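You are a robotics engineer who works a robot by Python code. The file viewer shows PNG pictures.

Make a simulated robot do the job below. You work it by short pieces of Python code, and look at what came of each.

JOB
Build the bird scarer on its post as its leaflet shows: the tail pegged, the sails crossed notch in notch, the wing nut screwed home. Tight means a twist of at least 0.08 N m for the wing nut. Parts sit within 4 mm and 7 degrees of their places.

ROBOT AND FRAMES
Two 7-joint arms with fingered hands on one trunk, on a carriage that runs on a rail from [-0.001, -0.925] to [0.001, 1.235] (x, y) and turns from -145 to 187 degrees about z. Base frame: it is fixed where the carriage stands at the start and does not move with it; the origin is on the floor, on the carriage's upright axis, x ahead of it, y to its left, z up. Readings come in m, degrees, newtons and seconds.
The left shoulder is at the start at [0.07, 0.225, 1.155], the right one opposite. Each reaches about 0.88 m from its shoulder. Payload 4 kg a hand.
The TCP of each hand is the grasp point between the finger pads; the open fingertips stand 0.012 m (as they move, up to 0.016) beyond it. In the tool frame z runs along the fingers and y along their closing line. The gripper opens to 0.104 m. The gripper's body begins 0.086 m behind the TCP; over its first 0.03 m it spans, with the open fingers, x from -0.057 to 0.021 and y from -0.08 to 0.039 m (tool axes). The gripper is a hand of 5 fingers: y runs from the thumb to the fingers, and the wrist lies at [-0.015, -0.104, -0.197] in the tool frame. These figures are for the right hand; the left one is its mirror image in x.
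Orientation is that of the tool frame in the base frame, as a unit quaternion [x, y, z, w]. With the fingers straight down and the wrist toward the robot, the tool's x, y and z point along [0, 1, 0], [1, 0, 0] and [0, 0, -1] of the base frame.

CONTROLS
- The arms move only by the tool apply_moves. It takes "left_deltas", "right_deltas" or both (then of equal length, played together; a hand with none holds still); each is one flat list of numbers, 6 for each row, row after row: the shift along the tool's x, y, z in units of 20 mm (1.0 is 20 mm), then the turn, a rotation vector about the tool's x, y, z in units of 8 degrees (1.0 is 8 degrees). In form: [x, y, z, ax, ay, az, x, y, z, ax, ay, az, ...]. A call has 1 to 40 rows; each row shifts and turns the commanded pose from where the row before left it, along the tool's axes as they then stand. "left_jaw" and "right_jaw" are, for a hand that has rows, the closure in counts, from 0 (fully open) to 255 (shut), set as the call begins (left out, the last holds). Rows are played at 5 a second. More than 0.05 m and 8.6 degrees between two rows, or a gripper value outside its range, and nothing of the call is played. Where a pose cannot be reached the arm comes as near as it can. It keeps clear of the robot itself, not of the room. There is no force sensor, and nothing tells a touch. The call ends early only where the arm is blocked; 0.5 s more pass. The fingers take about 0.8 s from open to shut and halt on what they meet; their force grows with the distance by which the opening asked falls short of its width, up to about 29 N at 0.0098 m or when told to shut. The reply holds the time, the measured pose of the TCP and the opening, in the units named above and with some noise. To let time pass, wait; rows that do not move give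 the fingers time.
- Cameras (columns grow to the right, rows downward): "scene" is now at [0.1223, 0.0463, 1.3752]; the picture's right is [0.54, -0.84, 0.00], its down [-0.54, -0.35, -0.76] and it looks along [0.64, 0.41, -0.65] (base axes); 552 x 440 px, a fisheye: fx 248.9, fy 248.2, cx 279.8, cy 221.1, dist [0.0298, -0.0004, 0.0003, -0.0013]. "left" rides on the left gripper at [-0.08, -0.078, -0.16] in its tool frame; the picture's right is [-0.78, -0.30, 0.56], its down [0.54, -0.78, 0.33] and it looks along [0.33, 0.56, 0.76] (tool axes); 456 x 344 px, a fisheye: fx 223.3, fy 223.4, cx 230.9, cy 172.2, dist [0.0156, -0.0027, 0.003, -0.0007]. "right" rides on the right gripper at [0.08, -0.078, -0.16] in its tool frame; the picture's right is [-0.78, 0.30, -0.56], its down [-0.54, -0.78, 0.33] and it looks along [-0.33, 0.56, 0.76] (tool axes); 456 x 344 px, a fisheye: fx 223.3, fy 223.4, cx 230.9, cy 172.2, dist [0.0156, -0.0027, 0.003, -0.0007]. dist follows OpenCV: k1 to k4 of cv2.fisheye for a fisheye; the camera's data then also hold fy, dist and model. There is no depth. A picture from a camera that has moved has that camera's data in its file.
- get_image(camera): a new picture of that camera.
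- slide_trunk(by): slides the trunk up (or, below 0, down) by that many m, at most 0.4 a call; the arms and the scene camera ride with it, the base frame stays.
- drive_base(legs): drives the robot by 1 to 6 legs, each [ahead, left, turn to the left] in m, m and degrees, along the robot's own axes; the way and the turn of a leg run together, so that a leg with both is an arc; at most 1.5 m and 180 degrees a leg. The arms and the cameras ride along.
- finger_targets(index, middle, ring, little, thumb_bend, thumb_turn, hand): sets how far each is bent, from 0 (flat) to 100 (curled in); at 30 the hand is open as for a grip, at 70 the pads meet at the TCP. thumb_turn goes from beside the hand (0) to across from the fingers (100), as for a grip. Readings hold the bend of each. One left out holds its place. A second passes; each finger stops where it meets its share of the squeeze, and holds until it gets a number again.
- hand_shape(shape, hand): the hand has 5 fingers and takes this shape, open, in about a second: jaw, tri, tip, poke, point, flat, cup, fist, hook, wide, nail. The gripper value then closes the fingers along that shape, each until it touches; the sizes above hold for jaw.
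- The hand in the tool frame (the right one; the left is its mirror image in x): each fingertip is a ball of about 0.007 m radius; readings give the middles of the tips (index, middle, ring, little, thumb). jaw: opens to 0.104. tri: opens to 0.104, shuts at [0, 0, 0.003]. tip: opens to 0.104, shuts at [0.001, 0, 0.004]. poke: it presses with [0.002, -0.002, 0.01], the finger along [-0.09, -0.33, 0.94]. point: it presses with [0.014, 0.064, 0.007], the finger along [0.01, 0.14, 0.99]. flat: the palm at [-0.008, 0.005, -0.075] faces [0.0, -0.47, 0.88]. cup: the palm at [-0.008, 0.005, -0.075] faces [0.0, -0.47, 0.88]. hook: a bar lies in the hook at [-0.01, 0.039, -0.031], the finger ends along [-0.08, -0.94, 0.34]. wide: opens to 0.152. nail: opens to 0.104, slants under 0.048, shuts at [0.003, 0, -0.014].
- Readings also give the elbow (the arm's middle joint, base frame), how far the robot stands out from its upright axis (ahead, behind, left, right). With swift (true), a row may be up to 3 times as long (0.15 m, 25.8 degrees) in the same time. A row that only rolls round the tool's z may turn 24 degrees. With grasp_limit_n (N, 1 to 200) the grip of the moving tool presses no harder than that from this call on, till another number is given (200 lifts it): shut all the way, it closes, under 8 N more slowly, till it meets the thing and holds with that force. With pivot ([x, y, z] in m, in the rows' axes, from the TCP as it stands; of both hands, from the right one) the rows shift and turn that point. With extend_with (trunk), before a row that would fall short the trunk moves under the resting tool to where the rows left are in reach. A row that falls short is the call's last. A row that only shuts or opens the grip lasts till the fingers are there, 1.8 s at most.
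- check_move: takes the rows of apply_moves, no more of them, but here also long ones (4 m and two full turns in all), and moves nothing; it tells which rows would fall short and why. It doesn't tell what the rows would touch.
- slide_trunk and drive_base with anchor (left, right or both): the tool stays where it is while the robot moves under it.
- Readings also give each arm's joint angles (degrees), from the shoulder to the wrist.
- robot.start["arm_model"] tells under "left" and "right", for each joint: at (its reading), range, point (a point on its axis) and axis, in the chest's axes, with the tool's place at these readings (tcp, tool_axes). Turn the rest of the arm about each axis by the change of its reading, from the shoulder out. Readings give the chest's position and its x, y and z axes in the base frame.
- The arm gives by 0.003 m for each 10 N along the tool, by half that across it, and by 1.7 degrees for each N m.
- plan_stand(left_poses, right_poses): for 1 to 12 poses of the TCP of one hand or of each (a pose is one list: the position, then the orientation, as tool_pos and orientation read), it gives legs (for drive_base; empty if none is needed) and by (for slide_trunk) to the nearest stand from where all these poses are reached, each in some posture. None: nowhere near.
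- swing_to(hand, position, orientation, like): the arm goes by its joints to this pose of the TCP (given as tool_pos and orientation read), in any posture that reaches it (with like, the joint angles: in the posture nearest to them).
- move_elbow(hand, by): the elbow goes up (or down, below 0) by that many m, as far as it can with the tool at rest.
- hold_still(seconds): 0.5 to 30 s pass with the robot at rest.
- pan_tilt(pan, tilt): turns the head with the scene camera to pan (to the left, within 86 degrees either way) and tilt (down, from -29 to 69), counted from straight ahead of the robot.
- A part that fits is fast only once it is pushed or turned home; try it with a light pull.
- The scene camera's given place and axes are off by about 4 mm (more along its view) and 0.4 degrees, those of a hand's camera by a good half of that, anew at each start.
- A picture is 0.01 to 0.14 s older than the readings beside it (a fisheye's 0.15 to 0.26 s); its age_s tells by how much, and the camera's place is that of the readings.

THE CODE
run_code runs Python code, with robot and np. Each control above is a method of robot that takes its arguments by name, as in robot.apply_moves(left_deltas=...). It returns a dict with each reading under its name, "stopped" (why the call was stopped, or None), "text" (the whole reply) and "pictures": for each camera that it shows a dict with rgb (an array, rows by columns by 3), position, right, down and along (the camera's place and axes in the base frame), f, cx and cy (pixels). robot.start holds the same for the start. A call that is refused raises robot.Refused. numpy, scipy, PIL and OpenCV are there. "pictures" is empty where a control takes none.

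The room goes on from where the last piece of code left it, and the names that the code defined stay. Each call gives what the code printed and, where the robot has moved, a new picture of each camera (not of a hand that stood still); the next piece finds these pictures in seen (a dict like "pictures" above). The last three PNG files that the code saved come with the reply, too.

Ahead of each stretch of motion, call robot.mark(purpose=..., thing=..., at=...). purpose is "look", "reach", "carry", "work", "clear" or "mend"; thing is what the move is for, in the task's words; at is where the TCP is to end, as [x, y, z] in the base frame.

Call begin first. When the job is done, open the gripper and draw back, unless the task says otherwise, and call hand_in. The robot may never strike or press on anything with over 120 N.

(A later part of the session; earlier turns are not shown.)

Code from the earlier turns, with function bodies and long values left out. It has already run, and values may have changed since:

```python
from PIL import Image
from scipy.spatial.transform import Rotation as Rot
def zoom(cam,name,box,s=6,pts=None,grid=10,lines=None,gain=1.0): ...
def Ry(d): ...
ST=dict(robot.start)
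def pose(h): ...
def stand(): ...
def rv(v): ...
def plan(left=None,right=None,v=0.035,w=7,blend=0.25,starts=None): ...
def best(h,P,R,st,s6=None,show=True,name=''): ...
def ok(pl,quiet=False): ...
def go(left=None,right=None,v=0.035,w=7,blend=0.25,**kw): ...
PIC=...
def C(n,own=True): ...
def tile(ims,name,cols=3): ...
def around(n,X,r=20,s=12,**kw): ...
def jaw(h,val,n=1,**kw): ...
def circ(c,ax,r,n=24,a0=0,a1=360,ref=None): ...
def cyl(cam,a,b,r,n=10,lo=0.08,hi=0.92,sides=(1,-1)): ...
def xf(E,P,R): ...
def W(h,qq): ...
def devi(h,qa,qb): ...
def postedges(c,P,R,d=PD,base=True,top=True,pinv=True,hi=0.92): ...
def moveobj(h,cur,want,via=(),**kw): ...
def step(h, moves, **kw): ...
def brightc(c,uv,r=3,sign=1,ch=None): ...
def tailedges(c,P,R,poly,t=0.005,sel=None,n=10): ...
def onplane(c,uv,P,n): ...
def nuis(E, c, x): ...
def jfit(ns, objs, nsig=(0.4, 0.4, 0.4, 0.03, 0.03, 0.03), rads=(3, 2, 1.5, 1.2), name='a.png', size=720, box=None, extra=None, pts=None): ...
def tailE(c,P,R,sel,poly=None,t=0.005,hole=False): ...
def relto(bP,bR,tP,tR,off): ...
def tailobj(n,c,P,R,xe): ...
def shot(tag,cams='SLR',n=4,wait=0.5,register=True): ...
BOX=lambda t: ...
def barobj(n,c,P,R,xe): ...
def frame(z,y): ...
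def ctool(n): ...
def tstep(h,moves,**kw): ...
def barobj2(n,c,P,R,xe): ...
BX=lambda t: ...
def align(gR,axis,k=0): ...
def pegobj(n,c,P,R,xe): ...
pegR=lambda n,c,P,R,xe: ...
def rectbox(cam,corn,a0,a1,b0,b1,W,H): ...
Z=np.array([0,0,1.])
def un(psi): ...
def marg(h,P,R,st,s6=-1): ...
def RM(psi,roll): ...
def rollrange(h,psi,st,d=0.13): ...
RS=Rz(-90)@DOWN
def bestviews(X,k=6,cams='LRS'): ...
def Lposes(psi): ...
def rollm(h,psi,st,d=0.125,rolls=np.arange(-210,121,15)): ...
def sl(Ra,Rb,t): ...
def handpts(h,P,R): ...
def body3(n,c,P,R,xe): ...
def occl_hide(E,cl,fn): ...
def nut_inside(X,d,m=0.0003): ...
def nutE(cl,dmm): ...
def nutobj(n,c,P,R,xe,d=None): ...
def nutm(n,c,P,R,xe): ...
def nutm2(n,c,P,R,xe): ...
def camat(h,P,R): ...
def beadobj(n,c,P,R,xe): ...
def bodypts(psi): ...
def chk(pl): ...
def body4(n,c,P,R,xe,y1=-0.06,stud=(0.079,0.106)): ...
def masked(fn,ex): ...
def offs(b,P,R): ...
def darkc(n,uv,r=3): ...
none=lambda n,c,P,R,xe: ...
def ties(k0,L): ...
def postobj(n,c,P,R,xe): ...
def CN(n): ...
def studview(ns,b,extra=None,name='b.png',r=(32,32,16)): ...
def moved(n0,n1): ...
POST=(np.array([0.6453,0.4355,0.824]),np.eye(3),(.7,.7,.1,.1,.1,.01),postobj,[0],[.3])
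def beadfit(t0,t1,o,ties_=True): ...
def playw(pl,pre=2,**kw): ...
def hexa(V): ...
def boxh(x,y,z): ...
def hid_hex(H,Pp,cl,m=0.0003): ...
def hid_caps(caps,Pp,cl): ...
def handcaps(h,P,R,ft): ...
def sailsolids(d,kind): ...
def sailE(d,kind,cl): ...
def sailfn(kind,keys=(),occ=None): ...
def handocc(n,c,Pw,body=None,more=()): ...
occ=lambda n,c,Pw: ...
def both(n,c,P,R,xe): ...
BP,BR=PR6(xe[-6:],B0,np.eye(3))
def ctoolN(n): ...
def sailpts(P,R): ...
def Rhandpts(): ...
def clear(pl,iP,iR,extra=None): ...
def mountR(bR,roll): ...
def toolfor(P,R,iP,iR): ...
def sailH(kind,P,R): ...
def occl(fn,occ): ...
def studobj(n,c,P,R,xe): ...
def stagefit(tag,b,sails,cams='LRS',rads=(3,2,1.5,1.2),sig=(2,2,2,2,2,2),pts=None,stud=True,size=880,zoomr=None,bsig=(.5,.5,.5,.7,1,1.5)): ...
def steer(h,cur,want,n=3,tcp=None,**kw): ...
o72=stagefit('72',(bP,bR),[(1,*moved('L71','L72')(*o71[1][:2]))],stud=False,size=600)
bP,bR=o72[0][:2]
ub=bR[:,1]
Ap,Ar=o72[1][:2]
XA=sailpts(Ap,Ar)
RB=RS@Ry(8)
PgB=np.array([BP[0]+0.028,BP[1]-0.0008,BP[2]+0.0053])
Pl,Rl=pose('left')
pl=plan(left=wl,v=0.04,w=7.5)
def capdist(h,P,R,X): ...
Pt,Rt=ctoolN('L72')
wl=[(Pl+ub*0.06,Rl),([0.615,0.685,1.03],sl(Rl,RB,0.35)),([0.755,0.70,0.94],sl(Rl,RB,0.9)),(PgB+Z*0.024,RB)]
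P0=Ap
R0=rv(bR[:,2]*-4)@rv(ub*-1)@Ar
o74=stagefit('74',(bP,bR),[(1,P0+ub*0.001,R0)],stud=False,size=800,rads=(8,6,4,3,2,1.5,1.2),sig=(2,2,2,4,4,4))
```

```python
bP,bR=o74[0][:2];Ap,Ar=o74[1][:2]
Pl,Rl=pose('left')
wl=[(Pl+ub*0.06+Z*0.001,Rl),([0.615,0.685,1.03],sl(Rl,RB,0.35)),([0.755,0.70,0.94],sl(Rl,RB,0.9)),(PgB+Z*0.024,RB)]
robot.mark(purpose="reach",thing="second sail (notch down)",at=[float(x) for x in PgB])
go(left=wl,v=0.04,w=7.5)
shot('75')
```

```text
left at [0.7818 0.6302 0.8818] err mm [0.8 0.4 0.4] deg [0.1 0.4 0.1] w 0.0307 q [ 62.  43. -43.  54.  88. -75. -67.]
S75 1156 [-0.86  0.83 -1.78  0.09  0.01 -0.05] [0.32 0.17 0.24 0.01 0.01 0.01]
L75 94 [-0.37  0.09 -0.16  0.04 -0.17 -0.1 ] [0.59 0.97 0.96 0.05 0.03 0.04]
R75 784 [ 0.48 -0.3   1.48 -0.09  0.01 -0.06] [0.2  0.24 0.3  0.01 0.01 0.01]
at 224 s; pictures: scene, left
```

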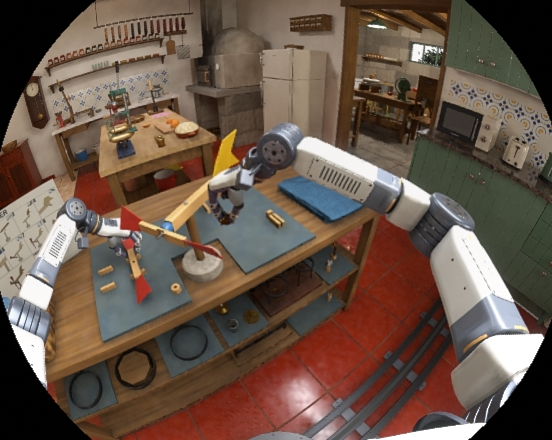

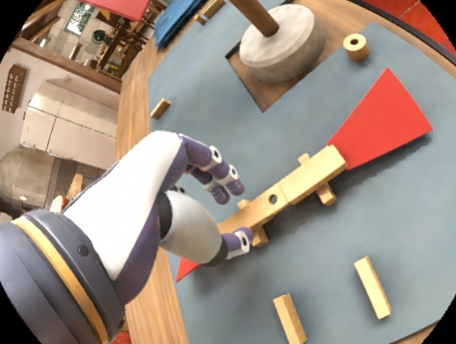

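```python
NS={'L':(3,3,3,.15,.15,.15)}
def baseobj(n,c,P,R,xe):
    cl=R.T@(c['position']-P)
    return xf([circ([0,0,0.0005],Z,0.0603,20,-70,70,ref=cl)]+cyl(dict(position=cl),[0,0,0.035],[0,0,0.07],0.0128,6,0,1),P,R) if n[0]=='L' else []
o=jfit(['L75'],[(BP,BR,(.3,.3,.3,.5,.1,.1),sailfn(-1,(),lambda n,c,Pw:handocc(n,c,Pw))),(POST[0],POST[1],(.4,.4,.4,.05,.05,.01),baseobj)],rads=(4,3,2,1.5,1.2),name='a.png',size=900)
Pt,Rt=ctoolN('L75');print(Pt,pose('left')[0])
print('B in tool',Rt.T@(o[0][0]-Pt)*1000,Rot.from_matrix(Rt.T@o[0][1]@RB).as_rotvec(degrees=True))
print('TCP in B',o[0][1].T@(Pt-o[0][0])*1000)
tp=np.array(ST['left_fingertips'])[[0,1,4]]@Rt.T+Pt;print('tips in B',(tp-o[0][0])@o[0][1]*1000)
tile([zoom(C('L75'),None,(340,245,410,330),10),zoom(C('L75'),None,(205,165,290,255),9)],'b.png',2)
```

```text
L75 164 / 176 med 0.16;
 nuis {'L75': [1.9, -1.6, 0.6, -0.1, 0.1, 0.1]}
 pose [0.753  0.6308 0.8519] [ 1.21 -0.29 -0.05] []
 pose [0.6454 0.4352 0.8243] [0.01 0.   0.  ] []
[0.7797 0.6318 0.8808] [0.7817 0.6303 0.8818]
B in tool [-30.4044   0.9482  24.896 ] [1.1743 0.4224 0.3678]
TCP in B [26.8512  1.6517 28.6605]
tips in B [[ 18.3381 -20.4837  23.9495]
 [ 35.2422 -20.252   27.3046]
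 [ 26.767   23.0997  25.9854]]
at 224 s; pictures: a.png, b.png
```

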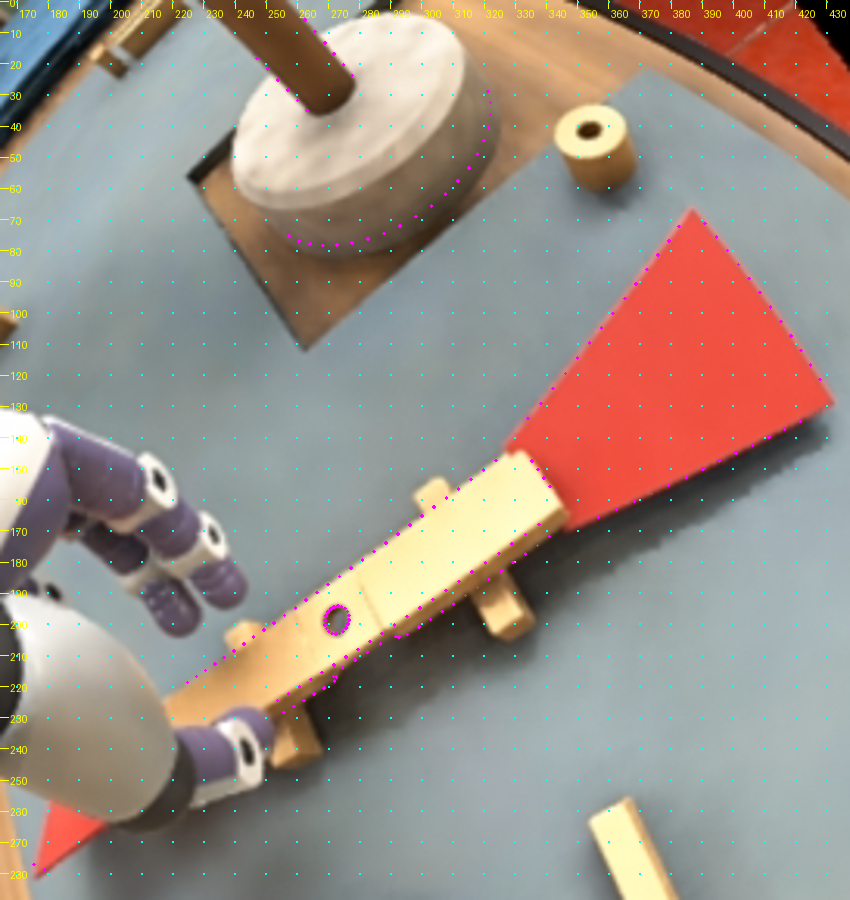

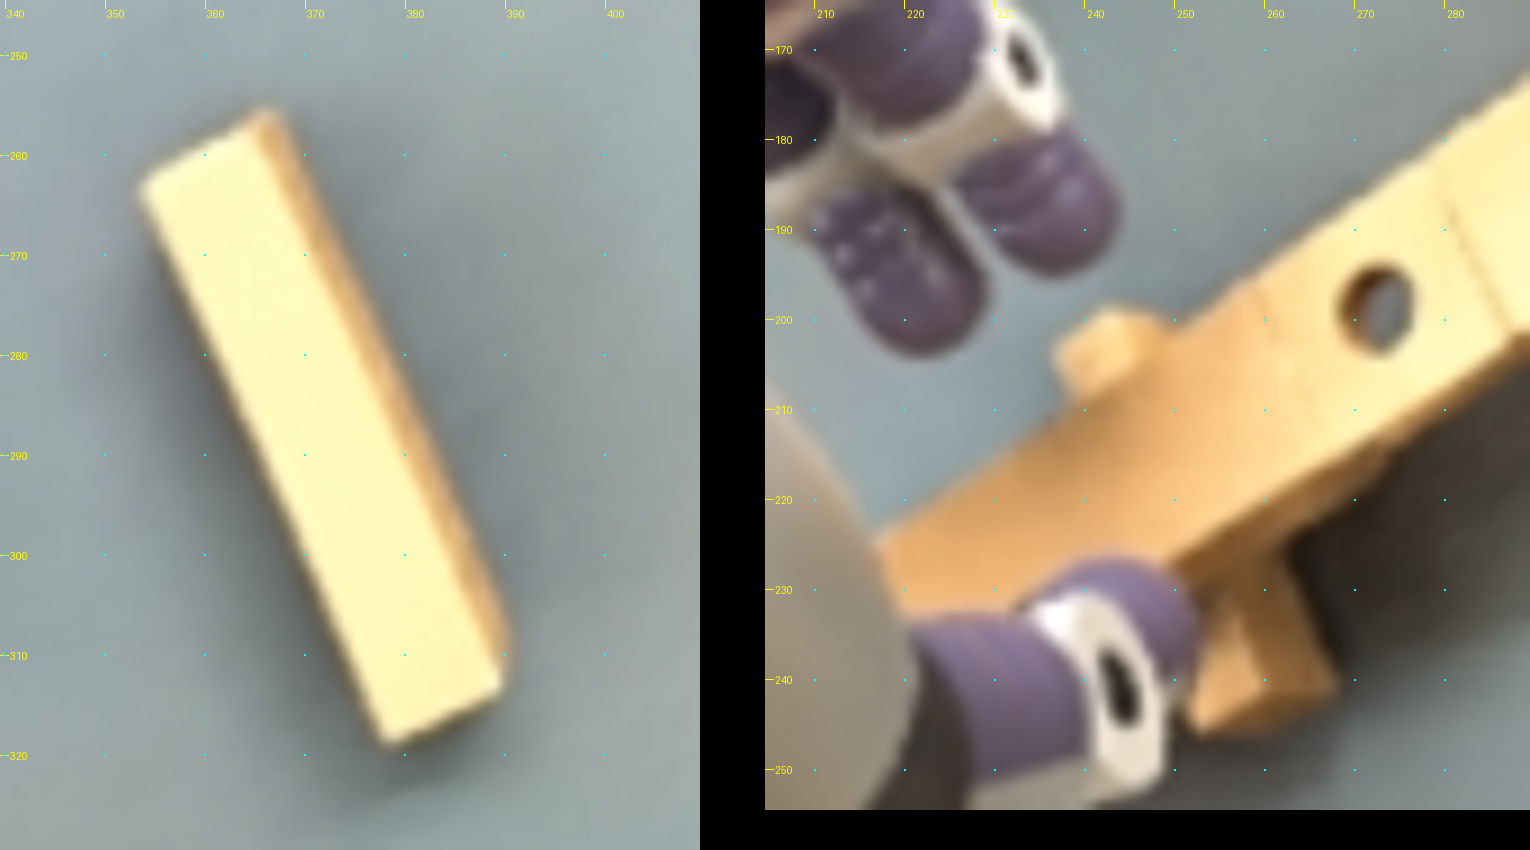

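```python
step('left',[([0.8,-1.3,-12],[0,0,0],2),([0,0,-8.5],[0,0,0],2),([0,0,-3.2],[0,0,0],1)])
print(ST['left_fingertips'])
shot('76',cams='L')
NS={'L':(.01,.01,.01,.001,.001,.001)}
def inhand(n,P0,R0,kind,Rref,rads=(5,4,3,2,1.5,1.2),name='a.png',body=None):
    global NS
    old=NS;NS={'L':(.01,.01,.01,.001,.001,.001)}
    Pt,Rt=ctool(n);o=jfit([n],[(P0,R0,(2,2,2,1,1,2),sailfn(kind,(),lambda n,c,Pw:handocc(n,c,Pw,body)))],rads=rads,name=name,size=900);NS=old
    iP,iR=Rt.T@(o[0][0]-Pt),Rt.T@o[0][1];print('in tool',iP*1000,Rot.from_matrix(iR@Rref).as_rotvec(degrees=True))
    print('tips in sail',np.round((np.array(PIC[n]['st']['left_fingertips'])[[0,1,4]]-iP)@iR*1000,1).tolist());return iP,iR,o[0][0],o[0][1]
iP,iR,P_,R_=inhand('L76',BP,BR,-1,RB)
```

```text
left moved mm [  0.7  -0.8 -23.1] at [0.7824 0.6295 0.8587] w 0.0307 t 224.9
[[-0.0092, 0.022, 0.004], [0.008, 0.0219, 0.0029], [0.0252, -0.0071, -0.0552], [0.0355, -0.0078, -0.0621], [-0.0003, -0.0215, 0.0022]]
L76 78 [-0.23  0.25 -0.35  0.04 -0.13 -0.14] [0.91 0.98 0.96 0.05 0.03 0.04]
  L76 142 / 145 med 0.08;
 nuis {'L76': [0.0, -0.0, -0.0, -0.0, -0.0, 0.0]}
 pose [0.7552 0.6292 0.8521] [ 1.14  0.09 -0.22] []
in tool [-27.9534  -0.0441   2.6574] [ 1.1816 -0.0088  0.5572]
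tips in sail [[18.9, -21.9, 1.8], [35.6, -20.2, 4.4], [27.6, 21.3, 3.9]]
at 225 s; pictures: scene, left, a.png
```

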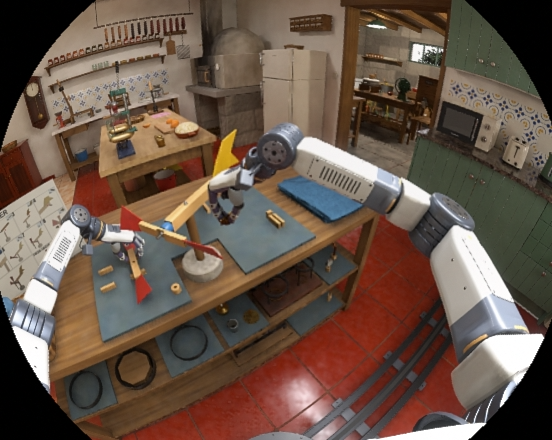

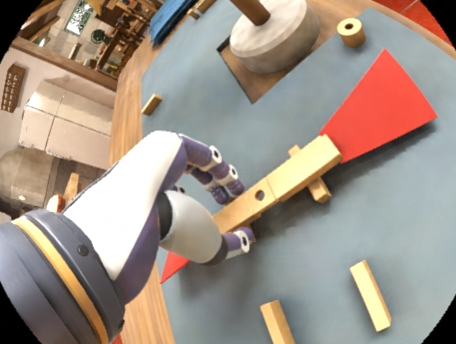

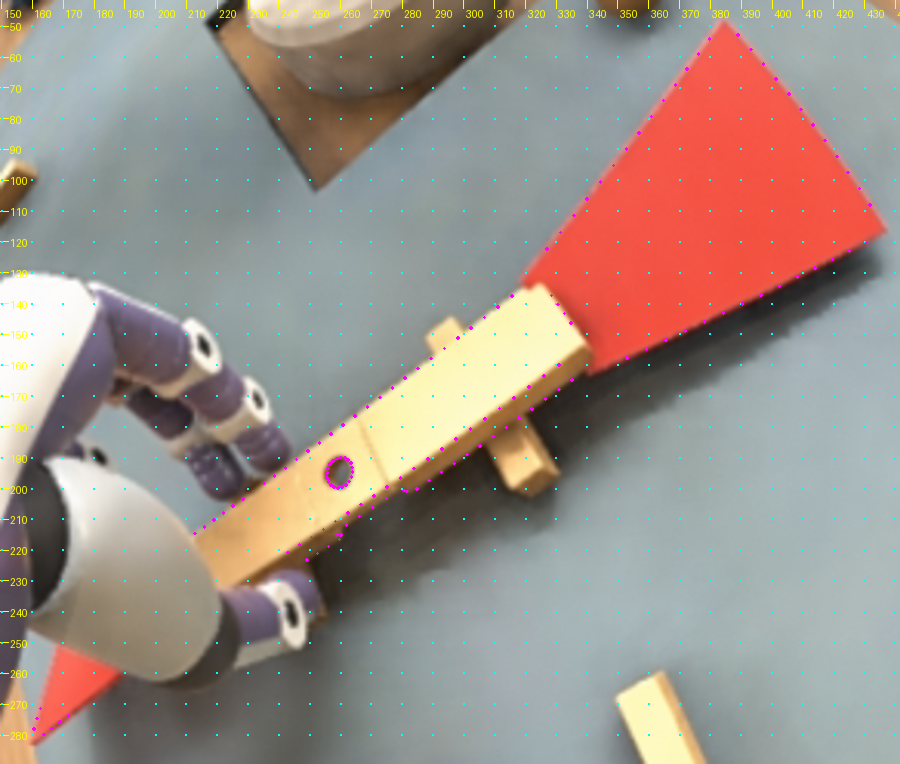

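```python
step('left',[([0.5,0,-1.6],[0,0,0],1)])
print(ST['left_fingertips'])
jaw('left',218,grasp_limit_n=7)
shot('77',cams='L')
print(ST['left_fingertips'],ST['left_gripper_width'])
iP,iR,P_,R_=inhand('L77',P_,R_,-1,RB)
tile([zoom(C(n),None,(200,165,280,255),10) for n in ('L76','L77')],'b.png',2)
```

```text
left moved mm [-0.1  0.5 -0.4] at [0.7819 0.6295 0.8588] w 0.0302 t 226.0
[[-0.0092, 0.022, 0.004], [0.0091, 0.0212, 0.0047], [0.0252, -0.0071, -0.0552], [0.0355, -0.0078, -0.0621], [0.0001, -0.0211, 0.0022]]
left width 0.019 [63.0, 63.0, 95.0, 96.0, 62.0, 100.0] [[-9.0, 16.0, 3.8], [8.9, 16.3, 4.5], [25.2, -7.1, -55.2], [35.5, -7.8, -62.1], [0.1, -20.2, 4.3]]
L77 70 [ 0.79  0.14 -0.49  0.03 -0.16 -0.15] [0.68 0.97 0.88 0.05 0.03 0.04]
[[-0.0098, 0.0139, 0.0042], [0.0077, 0.0156, 0.0035], [0.0248, -0.0069, -0.0599], [0.0361, -0.0066, -0.0655], [-0.0002, -0.0187, 0.0028]] 0.019
  L77 132 / 133 med 0.13;
 nuis {'L77': [-0.0, 0.0, -0.0, 0.0, 0.0, -0.0]}
 pose [0.7534 0.6297 0.8515] [1.52 0.18 0.63] []
in tool [-27.9512  -0.2345   2.2138] [ 1.5349 -0.0904 -0.0778]
tips in sail [[18.2, -14.2, 1.0], [35.4, -15.9, 4.2], [27.7, 18.4, 2.8]]
at 227 s; pictures: scene, left, a.png, b.png
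```

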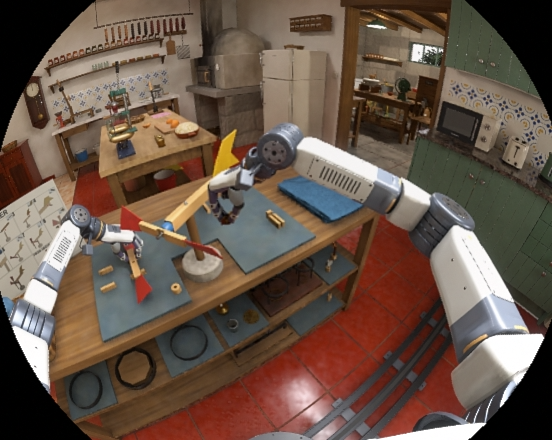

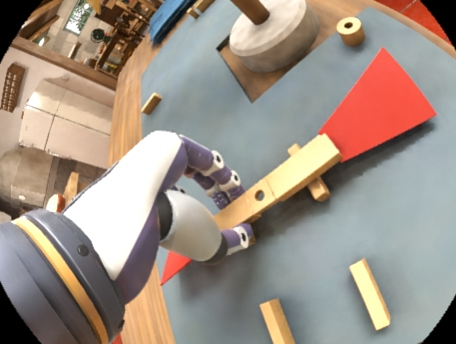

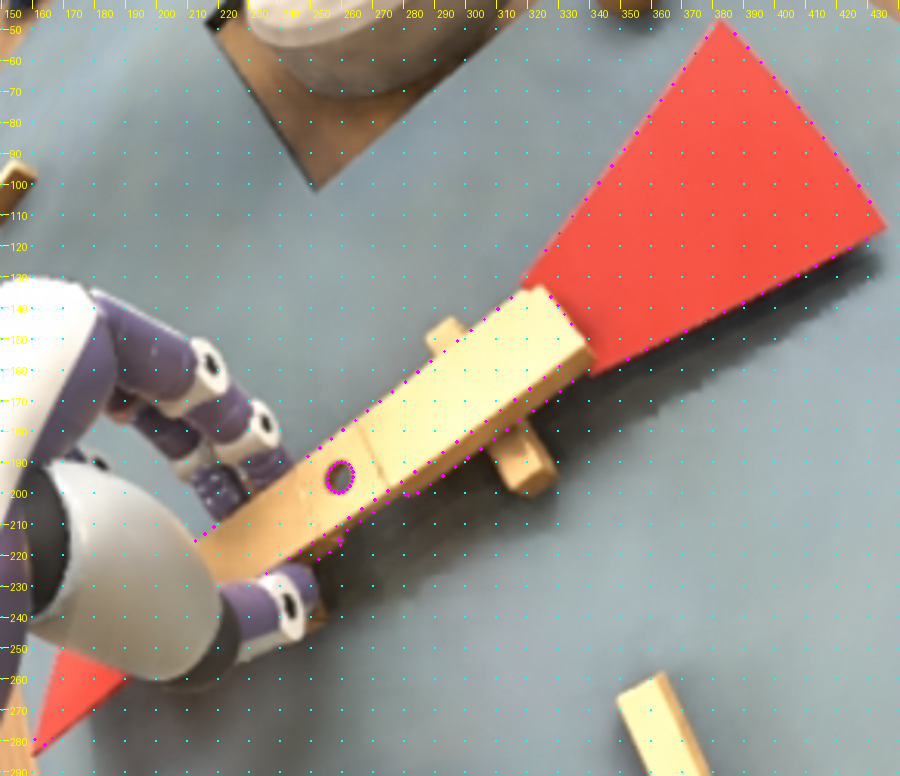

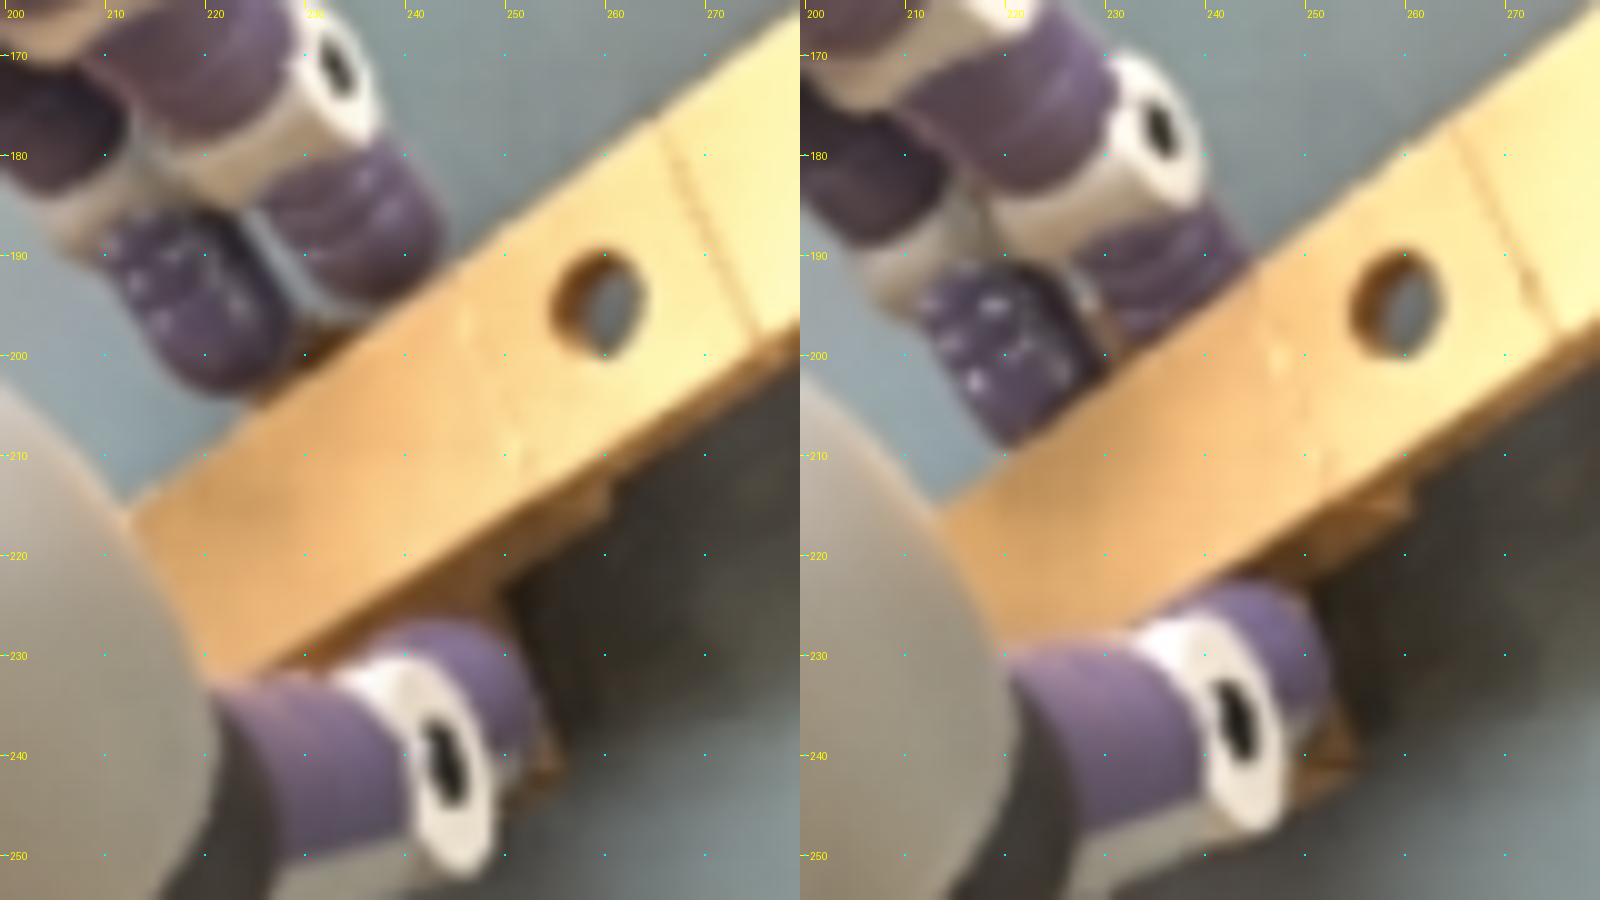

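```python
o=stagefit('75',(bP,bR),[(1,Ap,Ar)],cams='RS',stud=False,size=500)
bP,bR=o[0][:2];Ap,Ar=o[1][:2];ub=bR[:,1];XA=sailpts(Ap,Ar)
def crossR(bR,Ar):
    ub=bR[:,1];a=Ar[:,0]-ub*(ub@Ar[:,0]);a/=np.linalg.norm(a);x=np.cross(a,ub);x*=np.sign(x[2]);return np.stack([x,np.cross(ub,x),ub],1)
RBw=crossR(bR,Ar);print(np.round(RBw,2))
Pm,Rm=toolfor(bP+bR@[0,.142,0],RBw,iP,iR);print(Pm)
Pl,Rl=pose('left')
wl=[(Pl+[0,0.004,0.04],Rl),([0.755,0.715,0.97],sl(Rl,Rm,0.1)),([0.68,0.715,1.06],sl(Rl,Rm,0.45)),([0.575,0.645,1.075],sl(Rl,Rm,0.88)),(Pm+ub*0.04,Rm),(Pm,Rm)]
pl=plan(left=wl,v=0.03,w=6);ok(pl);clear(pl,iP,iR,XA)
print([capdist('left',P,R,XA) for P,R in zip(*pl['left'])])
print([round(marg('left',P,R,stand())) for P,R in zip(*pl['left'])])
P2,R2=toolfor(bP+bR@[0,.103,0],RBw,iP,iR);best('left',P2,R2,stand(),-1);best('left',Pm,Rm,stand(),-1)
```

```text
R75 247 / 263 med 0.18;  S75 270 / 277 med 0.09;
 nuis {'R75': [-0.0, -0.5, 0.0, -0.0, 0.0, -0.0], 'S75': [0.1, 0.5, -0.0, 0.0, -0.0, 0.0]}
 pose [0.6452 0.4356 1.0338] [ 1.77 -1.74 36.  ] []
 pose [0.5845 0.5196 1.0356] [-88.8   -3.2   33.78] []
 pose [0.6455 0.4358 0.824 ] [0.02 0.01 0.  ] [-0.1]
sail 0 centre in body mm [  0.3  103.71  -1.47] normal lean x,z [ 2.19 -0.63] long axis deg 1.52 world 3.2
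[[-0.03  0.81 -0.59]
 [-0.06  0.59  0.81]
 [ 1.    0.06  0.03]]
[0.5572 0.5536 1.0657]
left 24 rows ok
[0.783 0.631 0.858] sail-body 170 sail-R 281 zmin 0.835 hand-body 195 sail-x 157 hand-x 93
[0.783 0.632 0.87 ] sail-body 171 sail-R 275 zmin 0.847 hand-body 196 sail-x 145 hand-x 93
[0.782 0.637 0.892] sail-body 159 sail-R 268 zmin 0.87 hand-body 200 sail-x 124 hand-x 92
[0.776 0.653 0.915] sail-body 153 sail-R 275 zmin 0.888 hand-body 205 sail-x 107 hand-x 68
[0.769 0.674 0.933] sail-body 160 sail-R 291 zmin 0.899 hand-body 205 sail-x 100 hand-x 53
[0.762 0.695 0.952] sail-body 171 sail-R 309 zmin 0.911 hand-body 207 sail-x 99 hand-x 54
[0.752 0.712 0.972] sail-body 185 sail-R 326 zmin 0.92 hand-body 207 sail-x 101 hand-x 65
[0.739 0.715 0.989] sail-body 194 sail-R 335 zmin 0.921 hand-body 199 sail-x 96 hand-x 73
[0.727 0.715 1.003] sail-body 197 sail-R 341 zmin 0.921 hand-body 193 sail-x 90 hand-x 83
[0.715 0.715 1.017] sail-body 199 sail-R 345 zmin 0.921 hand-body 188 sail-x 86 hand-x 97
[0.703 0.715 1.032] sail-body 199 sail-R 340 zmin 0.922 hand-body 186 sail-x 84 hand-x 95
[0.691 0.715 1.046] sail-body 197 sail-R 335 zmin 0.924 hand-body 187 sail-x 86 hand-x 96
[0.679 0.712 1.057] sail-body 190 sail-R 326 zmin 0.924 hand-body 185 sail-x 87 hand-x 97
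[0.666 0.705 1.062] sail-body 180 sail-R 312 zmin 0.918 hand-body 180 sail-x 81 hand-x 96
[0.652 0.696 1.064] sail-body 167 sail-R 295 zmin 0.911 hand-body 172 sail-x 79 hand-x 94
[0.638 0.687 1.066] sail-body 153 sail-R 277 zmin 0.905 hand-body 166 sail-x 83 hand-x 96
[0.624 0.678 1.068] sail-body 140 sail-R 260 zmin 0.901 hand-body 152 sail-x 91 hand-x 97
[0.611 0.669 1.07 ] sail-body 128 sail-R 245 zmin 0.897 hand-body 139 sail-x 95 hand-x 99
[0.597 0.66  1.072] sail-body 116 sail-R 233 zmin 0.896 hand-body 127 sail-x 92 hand-x 98
[0.583 0.65  1.074] sail-body 104 sail-R 222 zmin 0.895 hand-body 115 sail-x 93 hand-x 96
[0.567 0.633 1.073] sail-body 88 sail-R 207 zmin 0.894 hand-body 98 sail-x 88 hand-x 91
[0.55 0.61 1.07] sail-body 68 sail-R 188 zmin 0.892 hand-body 78 sail-x 78 hand-x 81
[0.541 0.584 1.067] sail-body 49 sail-R 166 zmin 0.889 hand-body 58 sail-x 60 hand-x 66
[0.55  0.563 1.066] sail-body 28 sail-R 146 zmin 0.888 hand-body 40 sail-x 38 hand-x 45
[0.557 0.554 1.066] sail-body 17 sail-R 136 zmin 0.887 hand-body 33 sail-x 26 hand-x 35
[60, 55, 48, 39, 40, 51, 61, 61, 64, 68, 73, 79, 84, 87, 88, 90, 91, 92, 91, 91, 86, 75, 58, 37, 25]
[50, 50, 50, 50, 50, 50, 50, 48, 50, 52, 50, 47, 44, 40, 37, 34, 32, 30, 28, 27, 25, 23, 22, 25, 26]
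left  margin 30 sw 15 [  17.   20.   13.  113.   98.  -73. -142.] elbow [0.33 0.83 0.86] sw range -15 125
left  margin 26 sw 35 [   8.   37.   10.  118.  112.  -59. -146.] elbow [0.32 0.94 0.89] sw range -15 125
at 227 s; pictures: scene, a.png
```

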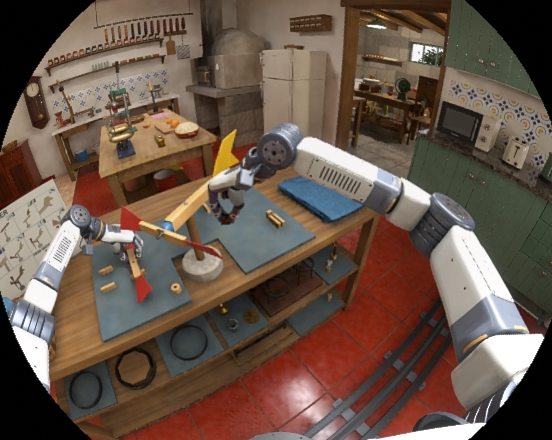

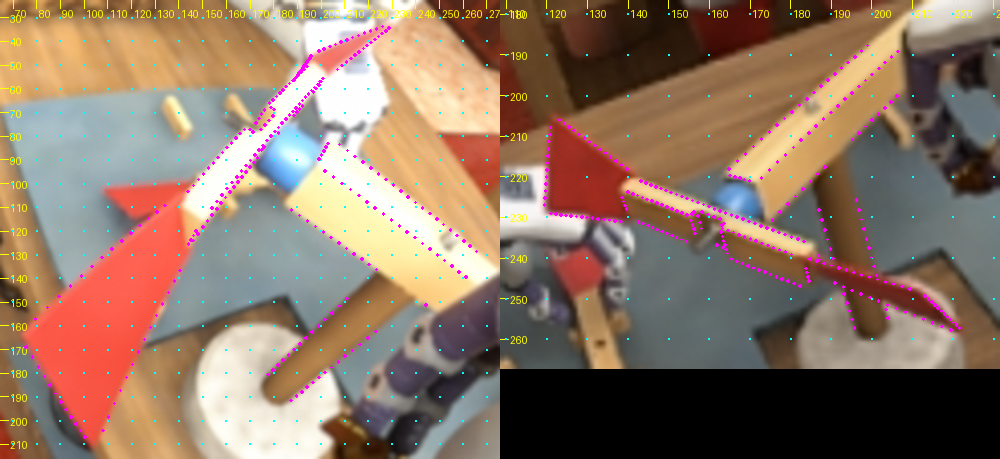

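```python
robot.mark(purpose="carry",thing="second sail onto the stud, notch in notch",at=[float(x) for x in P2])
step('left',[([0,0,8],[0,0,0],2),([0,3,22],[0,0,0],2)],grasp_limit_n=9)
shot('78',cams='L')
print(ST['left_fingertips'],ST['left_gripper_width'])
Pt,Rt=ctool('L78');iP,iR,P_,R_=inhand('L78',Pt+Rt@iP,Rt@iR,-1,RB)
```

```text
left moved mm [ 0.8  1.7 28.2] at [0.7834 0.6323 0.8865] w 0.0175 t 228.5
L78 87 [ 0.81 -0.71 -1.42  0.08 -0.16 -0.08] [0.62 0.86 0.59 0.05 0.03 0.05]
[[-0.0091, 0.014, 0.004], [0.0083, 0.0149, 0.0031], [0.0245, -0.0044, -0.0648], [0.0367, -0.0057, -0.0702], [-0.0003, -0.0175, 0.0026]] 0.0181
  L78 133 / 134 med 0.15;
 nuis {'L78': [0.0, 0.0, -0.0, 0.0, -0.0, -0.0]}
 pose [0.7527 0.633  0.8783] [ 1.81 -0.98 -0.78] []
in tool [-28.0304  -0.6962   3.2135] [1.7886 1.2203 1.2536]
tips in sail [[19.1, -14.3, 1.9], [36.3, -14.8, 4.9], [27.2, 17.4, 3.3]]
at 229 s; pictures: scene, left, a.png
```

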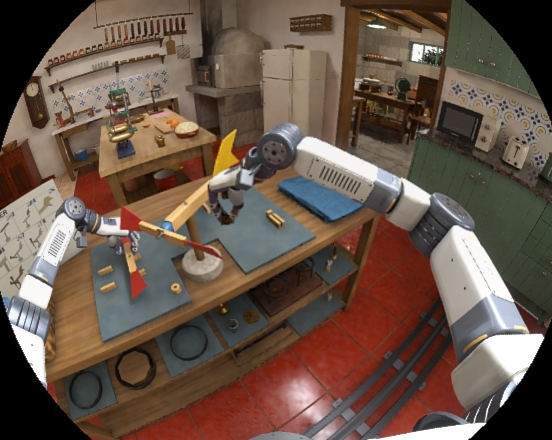

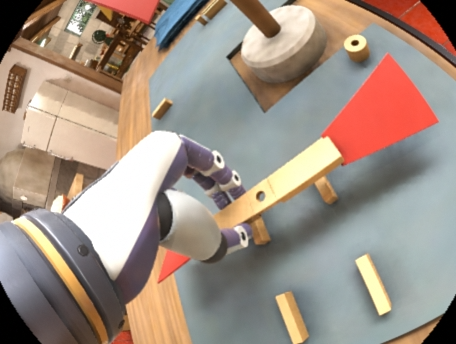

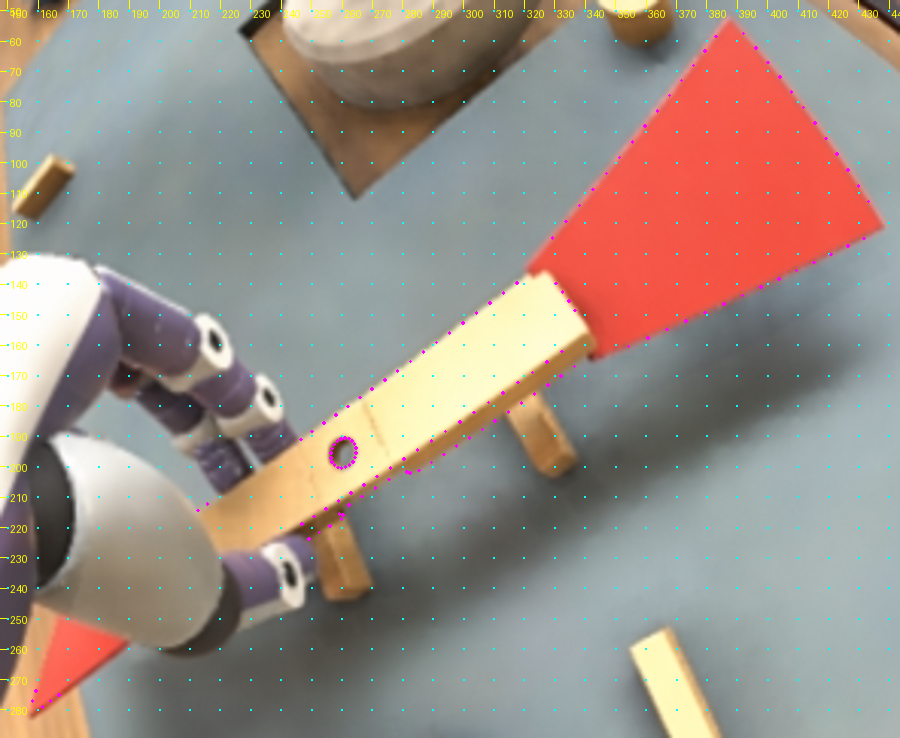

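```python
Pm,Rm=toolfor(bP+bR@[0,.142,0],RBw,iP,iR)
Pl,Rl=pose('left')
wl=[(Pl+[-0.002,0.025,0.02],Rl),([0.755,0.718,0.97],sl(Rl,Rm,0.1)),([0.68,0.715,1.06],sl(Rl,Rm,0.45)),([0.575,0.645,1.075],sl(Rl,Rm,0.88)),(Pm+ub*0.04,Rm),(Pm,Rm)]
go(left=wl,v=0.03,w=6)
shot('79')
print(ST['left_fingertips'],ST['left_gripper_width'])
Pt,Rt=ctool('L79');iP,iR,P_,R_=inhand('L79',Pt+Rt@iP,Rt@iR,-1,RB,name=None,body=None)
```

```text
left at [0.5569 0.5532 1.0646] err mm [-0.2 -0.8 -1.2] deg [-0.  -0.  -0.3] w 0.018 q [  11.   27.   15.  118.  105.  -70. -140.]
S79 1316 [-0.58  0.31 -1.82  0.06  0.03 -0.06] [0.33 0.18 0.24 0.01 0.02 0.01]
L79 8 [-0.04 -0.58  0.02  0.01  0.01 -0.02] [0.98 0.96 1.   0.05 0.06 0.05]
R79 900 [ 0.1  -1.2   1.89 -0.13 -0.   -0.02] [0.18 0.22 0.26 0.01 0.01 0.01]
[[-0.0085, 0.015, 0.0039], [0.0097, 0.0142, 0.0036], [0.0247, -0.0052, -0.0658], [0.0367, -0.0057, -0.0702], [-0.0012, -0.0173, 0.0028]] 0.018
  L79 125 / 132 med 0.28;
 nuis {'L79': [-0.0, -0.0, 0.0, -0.0, 0.0, -0.0]}
 pose [0.5598 0.5486 1.037 ] [  74.18  -88.79 -128.25] []
in tool [-27.974    0.1294   3.8266] [ 2.1067  2.681  -0.7297]
tips in sail [[19.1, -15.1, 2.3], [37.2, -14.6, 4.2], [26.9, 17.1, 2.9]]
at 235 s; pictures: scene, left
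```

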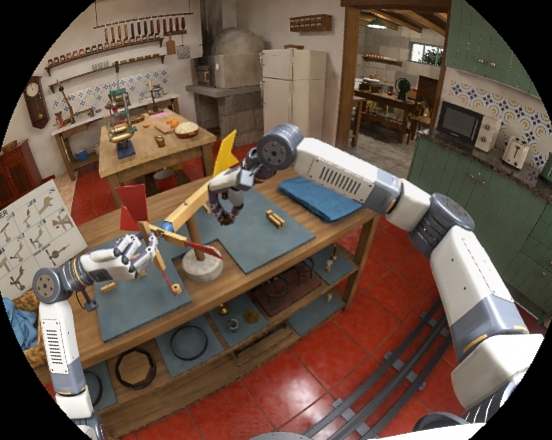

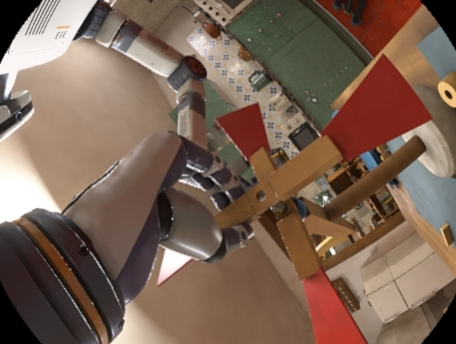

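```python
NS={'L':(3,3,3,.3,.3,.3)}
o79=stagefit('79',(bP,bR),[(1,Ap,Ar),(-1,P_+ub*0.002,R_)],rads=(5,4,3,2,1.5,1.2),stud=False)
def crossrep(o):
    A_,B_=o[1],o[2];b=o[0];Q=A_[1].T@B_[1]
    print('B in A frame mm',np.round(A_[1].T@(B_[0]-A_[0])*1000,2),'cross angle',round(np.degrees(np.arctan2(Q[1,0],Q[0,0])),2),'lean',np.round(np.degrees(Q[:2,2]),2))
crossrep(o79)
```

```text
L79 335 / 358 med 0.29;  R79 369 / 379 med 0.2;  S79 360 / 369 med 0.16;
 nuis {'L79': [-2.0, -2.0, 3.1, 0.1, 0.0, 0.3], 'R79': [-0.0, -0.5, -0.2, -0.0, -0.0, 0.0], 'S79': [-0.1, 0.8, 0.1, 0.0, 0.0, 0.0]}
 pose [0.6449 0.4357 1.0339] [ 2.07 -1.06 36.13] []
 pose [0.5839 0.5196 1.0367] [-88.54  -3.03  33.75] []
 pose [0.5608 0.5511 1.0341] [  84.68  -89.01 -140.42] []
 pose [0.6452 0.4359 0.824 ] [ 0.01 -0.04 -0.  ] [-0.1]
sail 0 centre in body mm [  0.27 103.72  -0.98] normal lean x,z [ 2.32 -0.65] long axis deg 2.06 world 3.03
sail 1 centre in body mm [  0.13 142.7   -5.02] normal lean x,z [ 1.86 -2.01] long axis deg 89.94 world 89.01
B in A frame mm [-1.85  3.54 38.99] cross angle -87.96 lean [-0.51  1.34]
at 235 s; pictures: a.png
```

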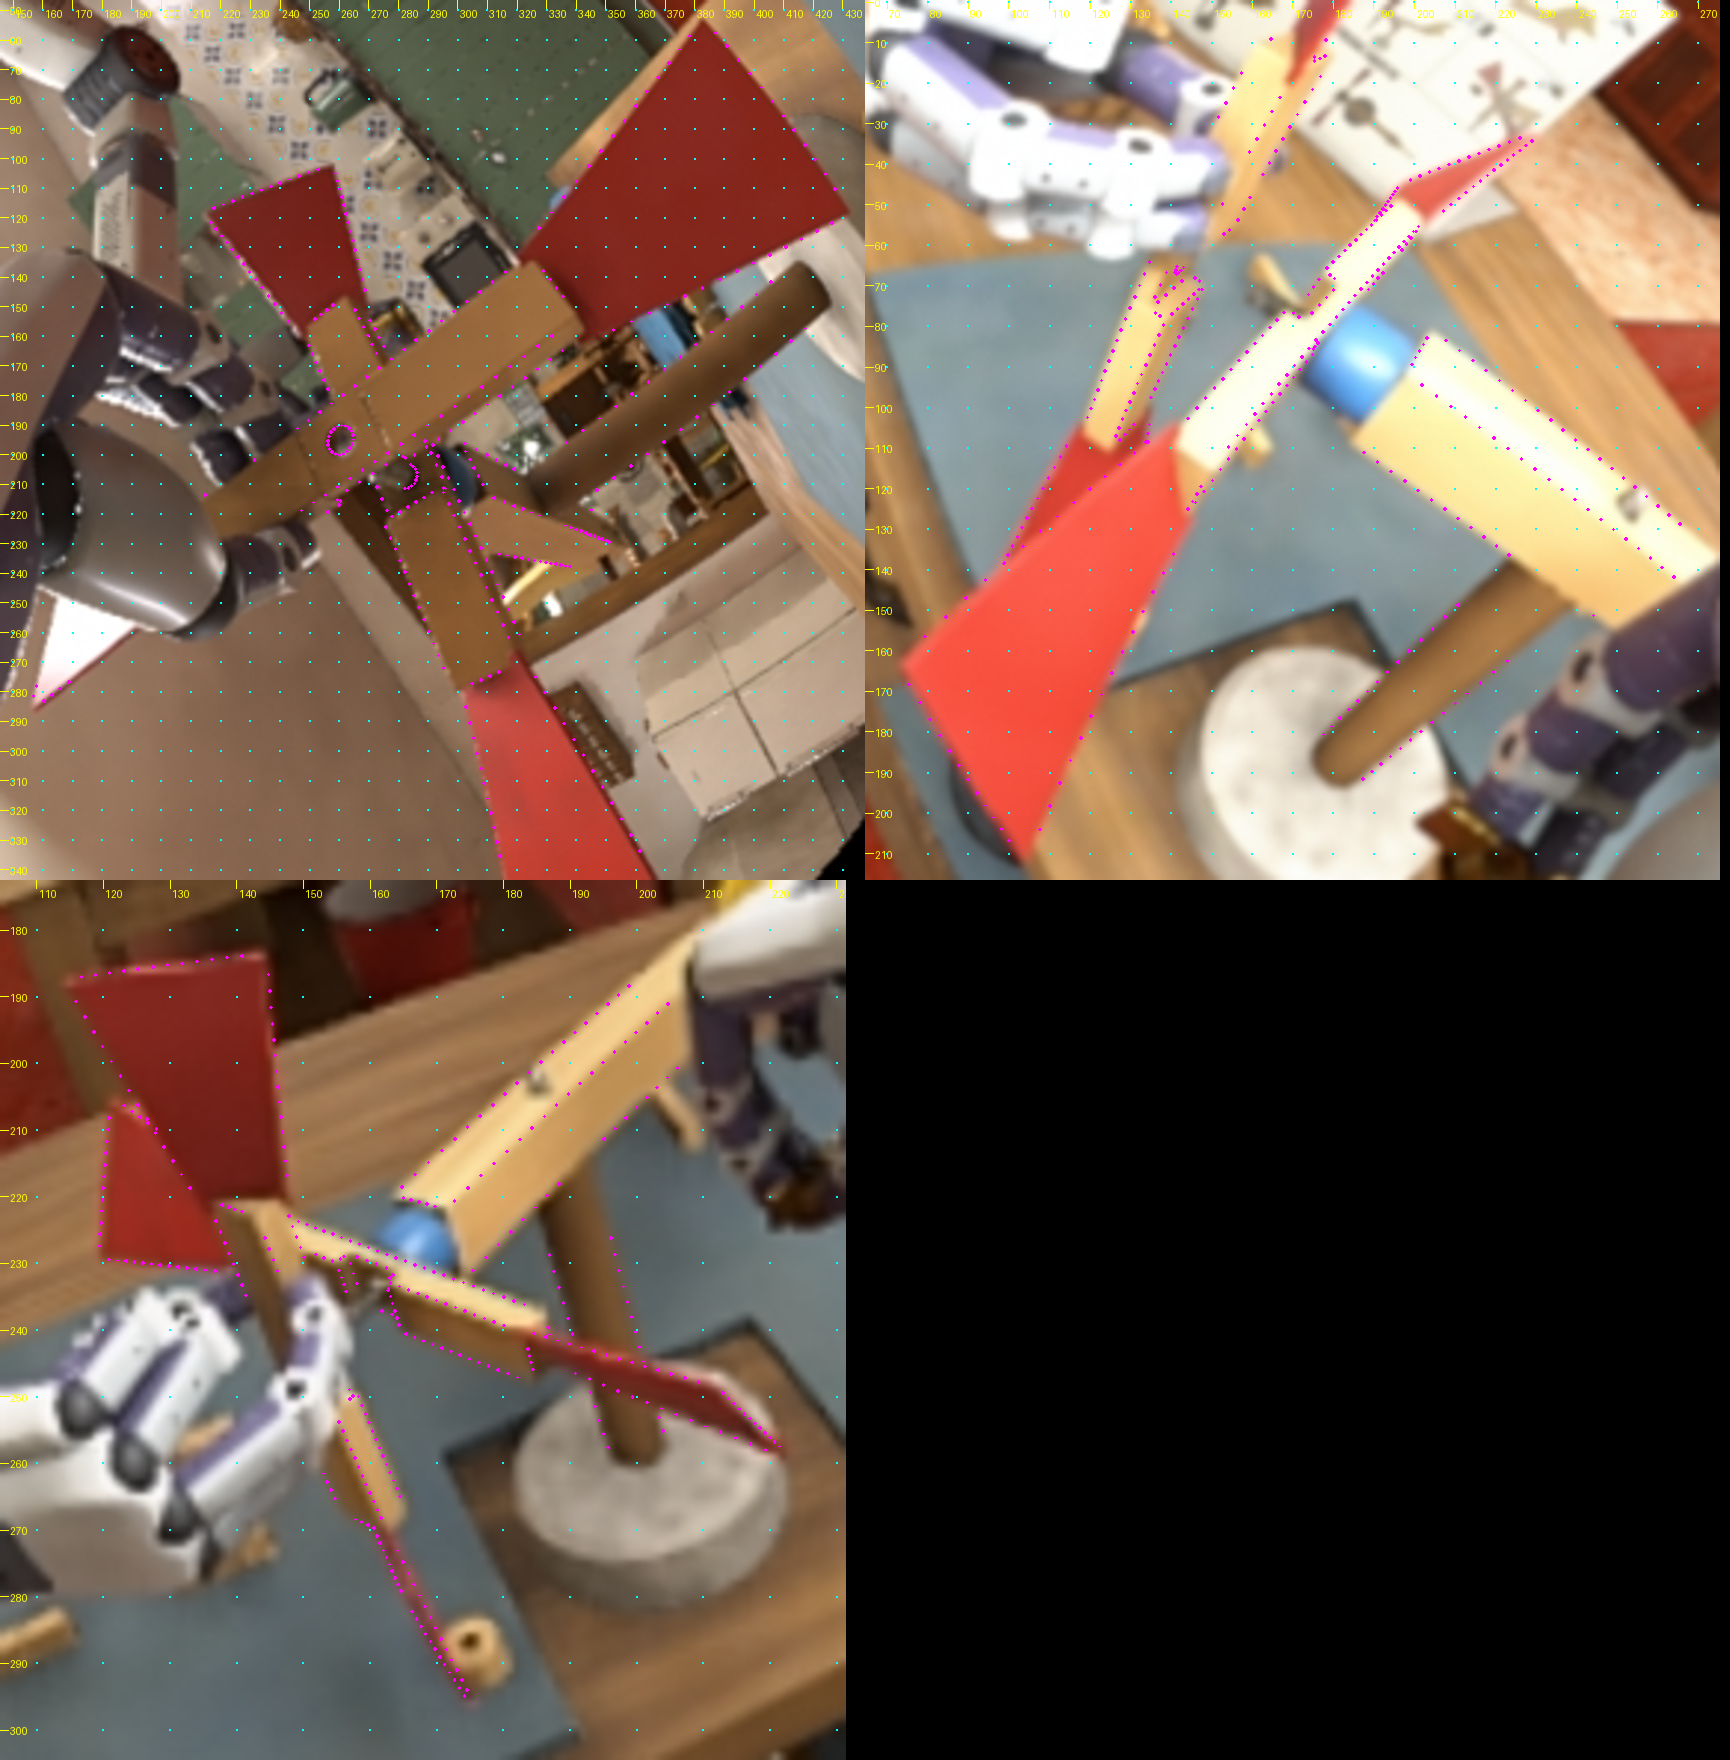

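```python
bP,bR=o79[0][:2];Ap,Ar=o79[1][:2];ub=bR[:,1]
RBw=rv(bR[:,2]*-0.8)@crossR(bR,Ar)
steer('left',o79[2],(bP+bR@[0.1,.1255*1000,-0.4]*1e-3 if False else bP+bR@np.array([0.0001,.1255,-0.0004]),RBw),4)
shot('80')
o80=stagefit('80',(bP,bR),[(1,Ap,Ar),(-1,*moved('L79','L80')(*o79[2][:2]))],stud=False,size=600);crossrep(o80)
tile([around('L80',o80[2][0],r=24,s=18,gain=1.6),around('R80',o80[2][0],r=24,s=18,gain=0.85)],'b.png',2)
```

```text
shift [  9.8 -15.7   4. ] turn [ 2.8 -0.6  1.1]
left moved mm [  9.1 -15.1   4.4] at [0.566  0.5384 1.069 ] w 0.0184 t 236.4
S80 1358 [-0.59  0.73 -1.82  0.09  0.03 -0.05] [0.35 0.21 0.25 0.01 0.02 0.01]
L80 0 [0. 0. 0. 0. 0. 0.] [1.   1.   1.   0.06 0.06 0.06]
R80 740 [ 0.04 -1.19  1.91 -0.14  0.03 -0.05] [0.21 0.24 0.3  0.01 0.01 0.01]
  L80 341 / 356 med 0.27;  R80 327 / 355 med 0.2;  S80 336 / 345 med 0.18;
 nuis {'L80': [-1.1, -2.6, 4.2, 0.3, 0.2, 0.3], 'R80': [0.0, -0.6, -0.1, 0.0, -0.0, 0.0], 'S80': [0.0, 0.8, -0.1, 0.0, 0.0, 0.0]}
 pose [0.6447 0.4357 1.0339] [ 2.05 -1.09 36.35] []
 pose [0.584  0.5195 1.0362] [-88.53  -2.97  33.8 ] []
 pose [0.5714 0.5389 1.0383] [  54.08  -84.68 -108.16] []
 pose [0.6455 0.4357 0.824 ] [ 0.01 -0.03 -0.  ] [-0.]
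sail 0 centre in body mm [  0.76 103.5   -1.4 ] normal lean x,z [ 2.49 -0.63] long axis deg 1.97 world 2.97
sail 1 centre in body mm [  2.13 126.68  -0.18] normal lean x,z [0.37 1.06] long axis deg 93.24 world 84.68
B in A frame mm [ 0.41 -1.46 23.21] cross angle -91.22 lean [-2.07 -1.76]
at 237 s; pictures: scene, left, a.png, b.png
```

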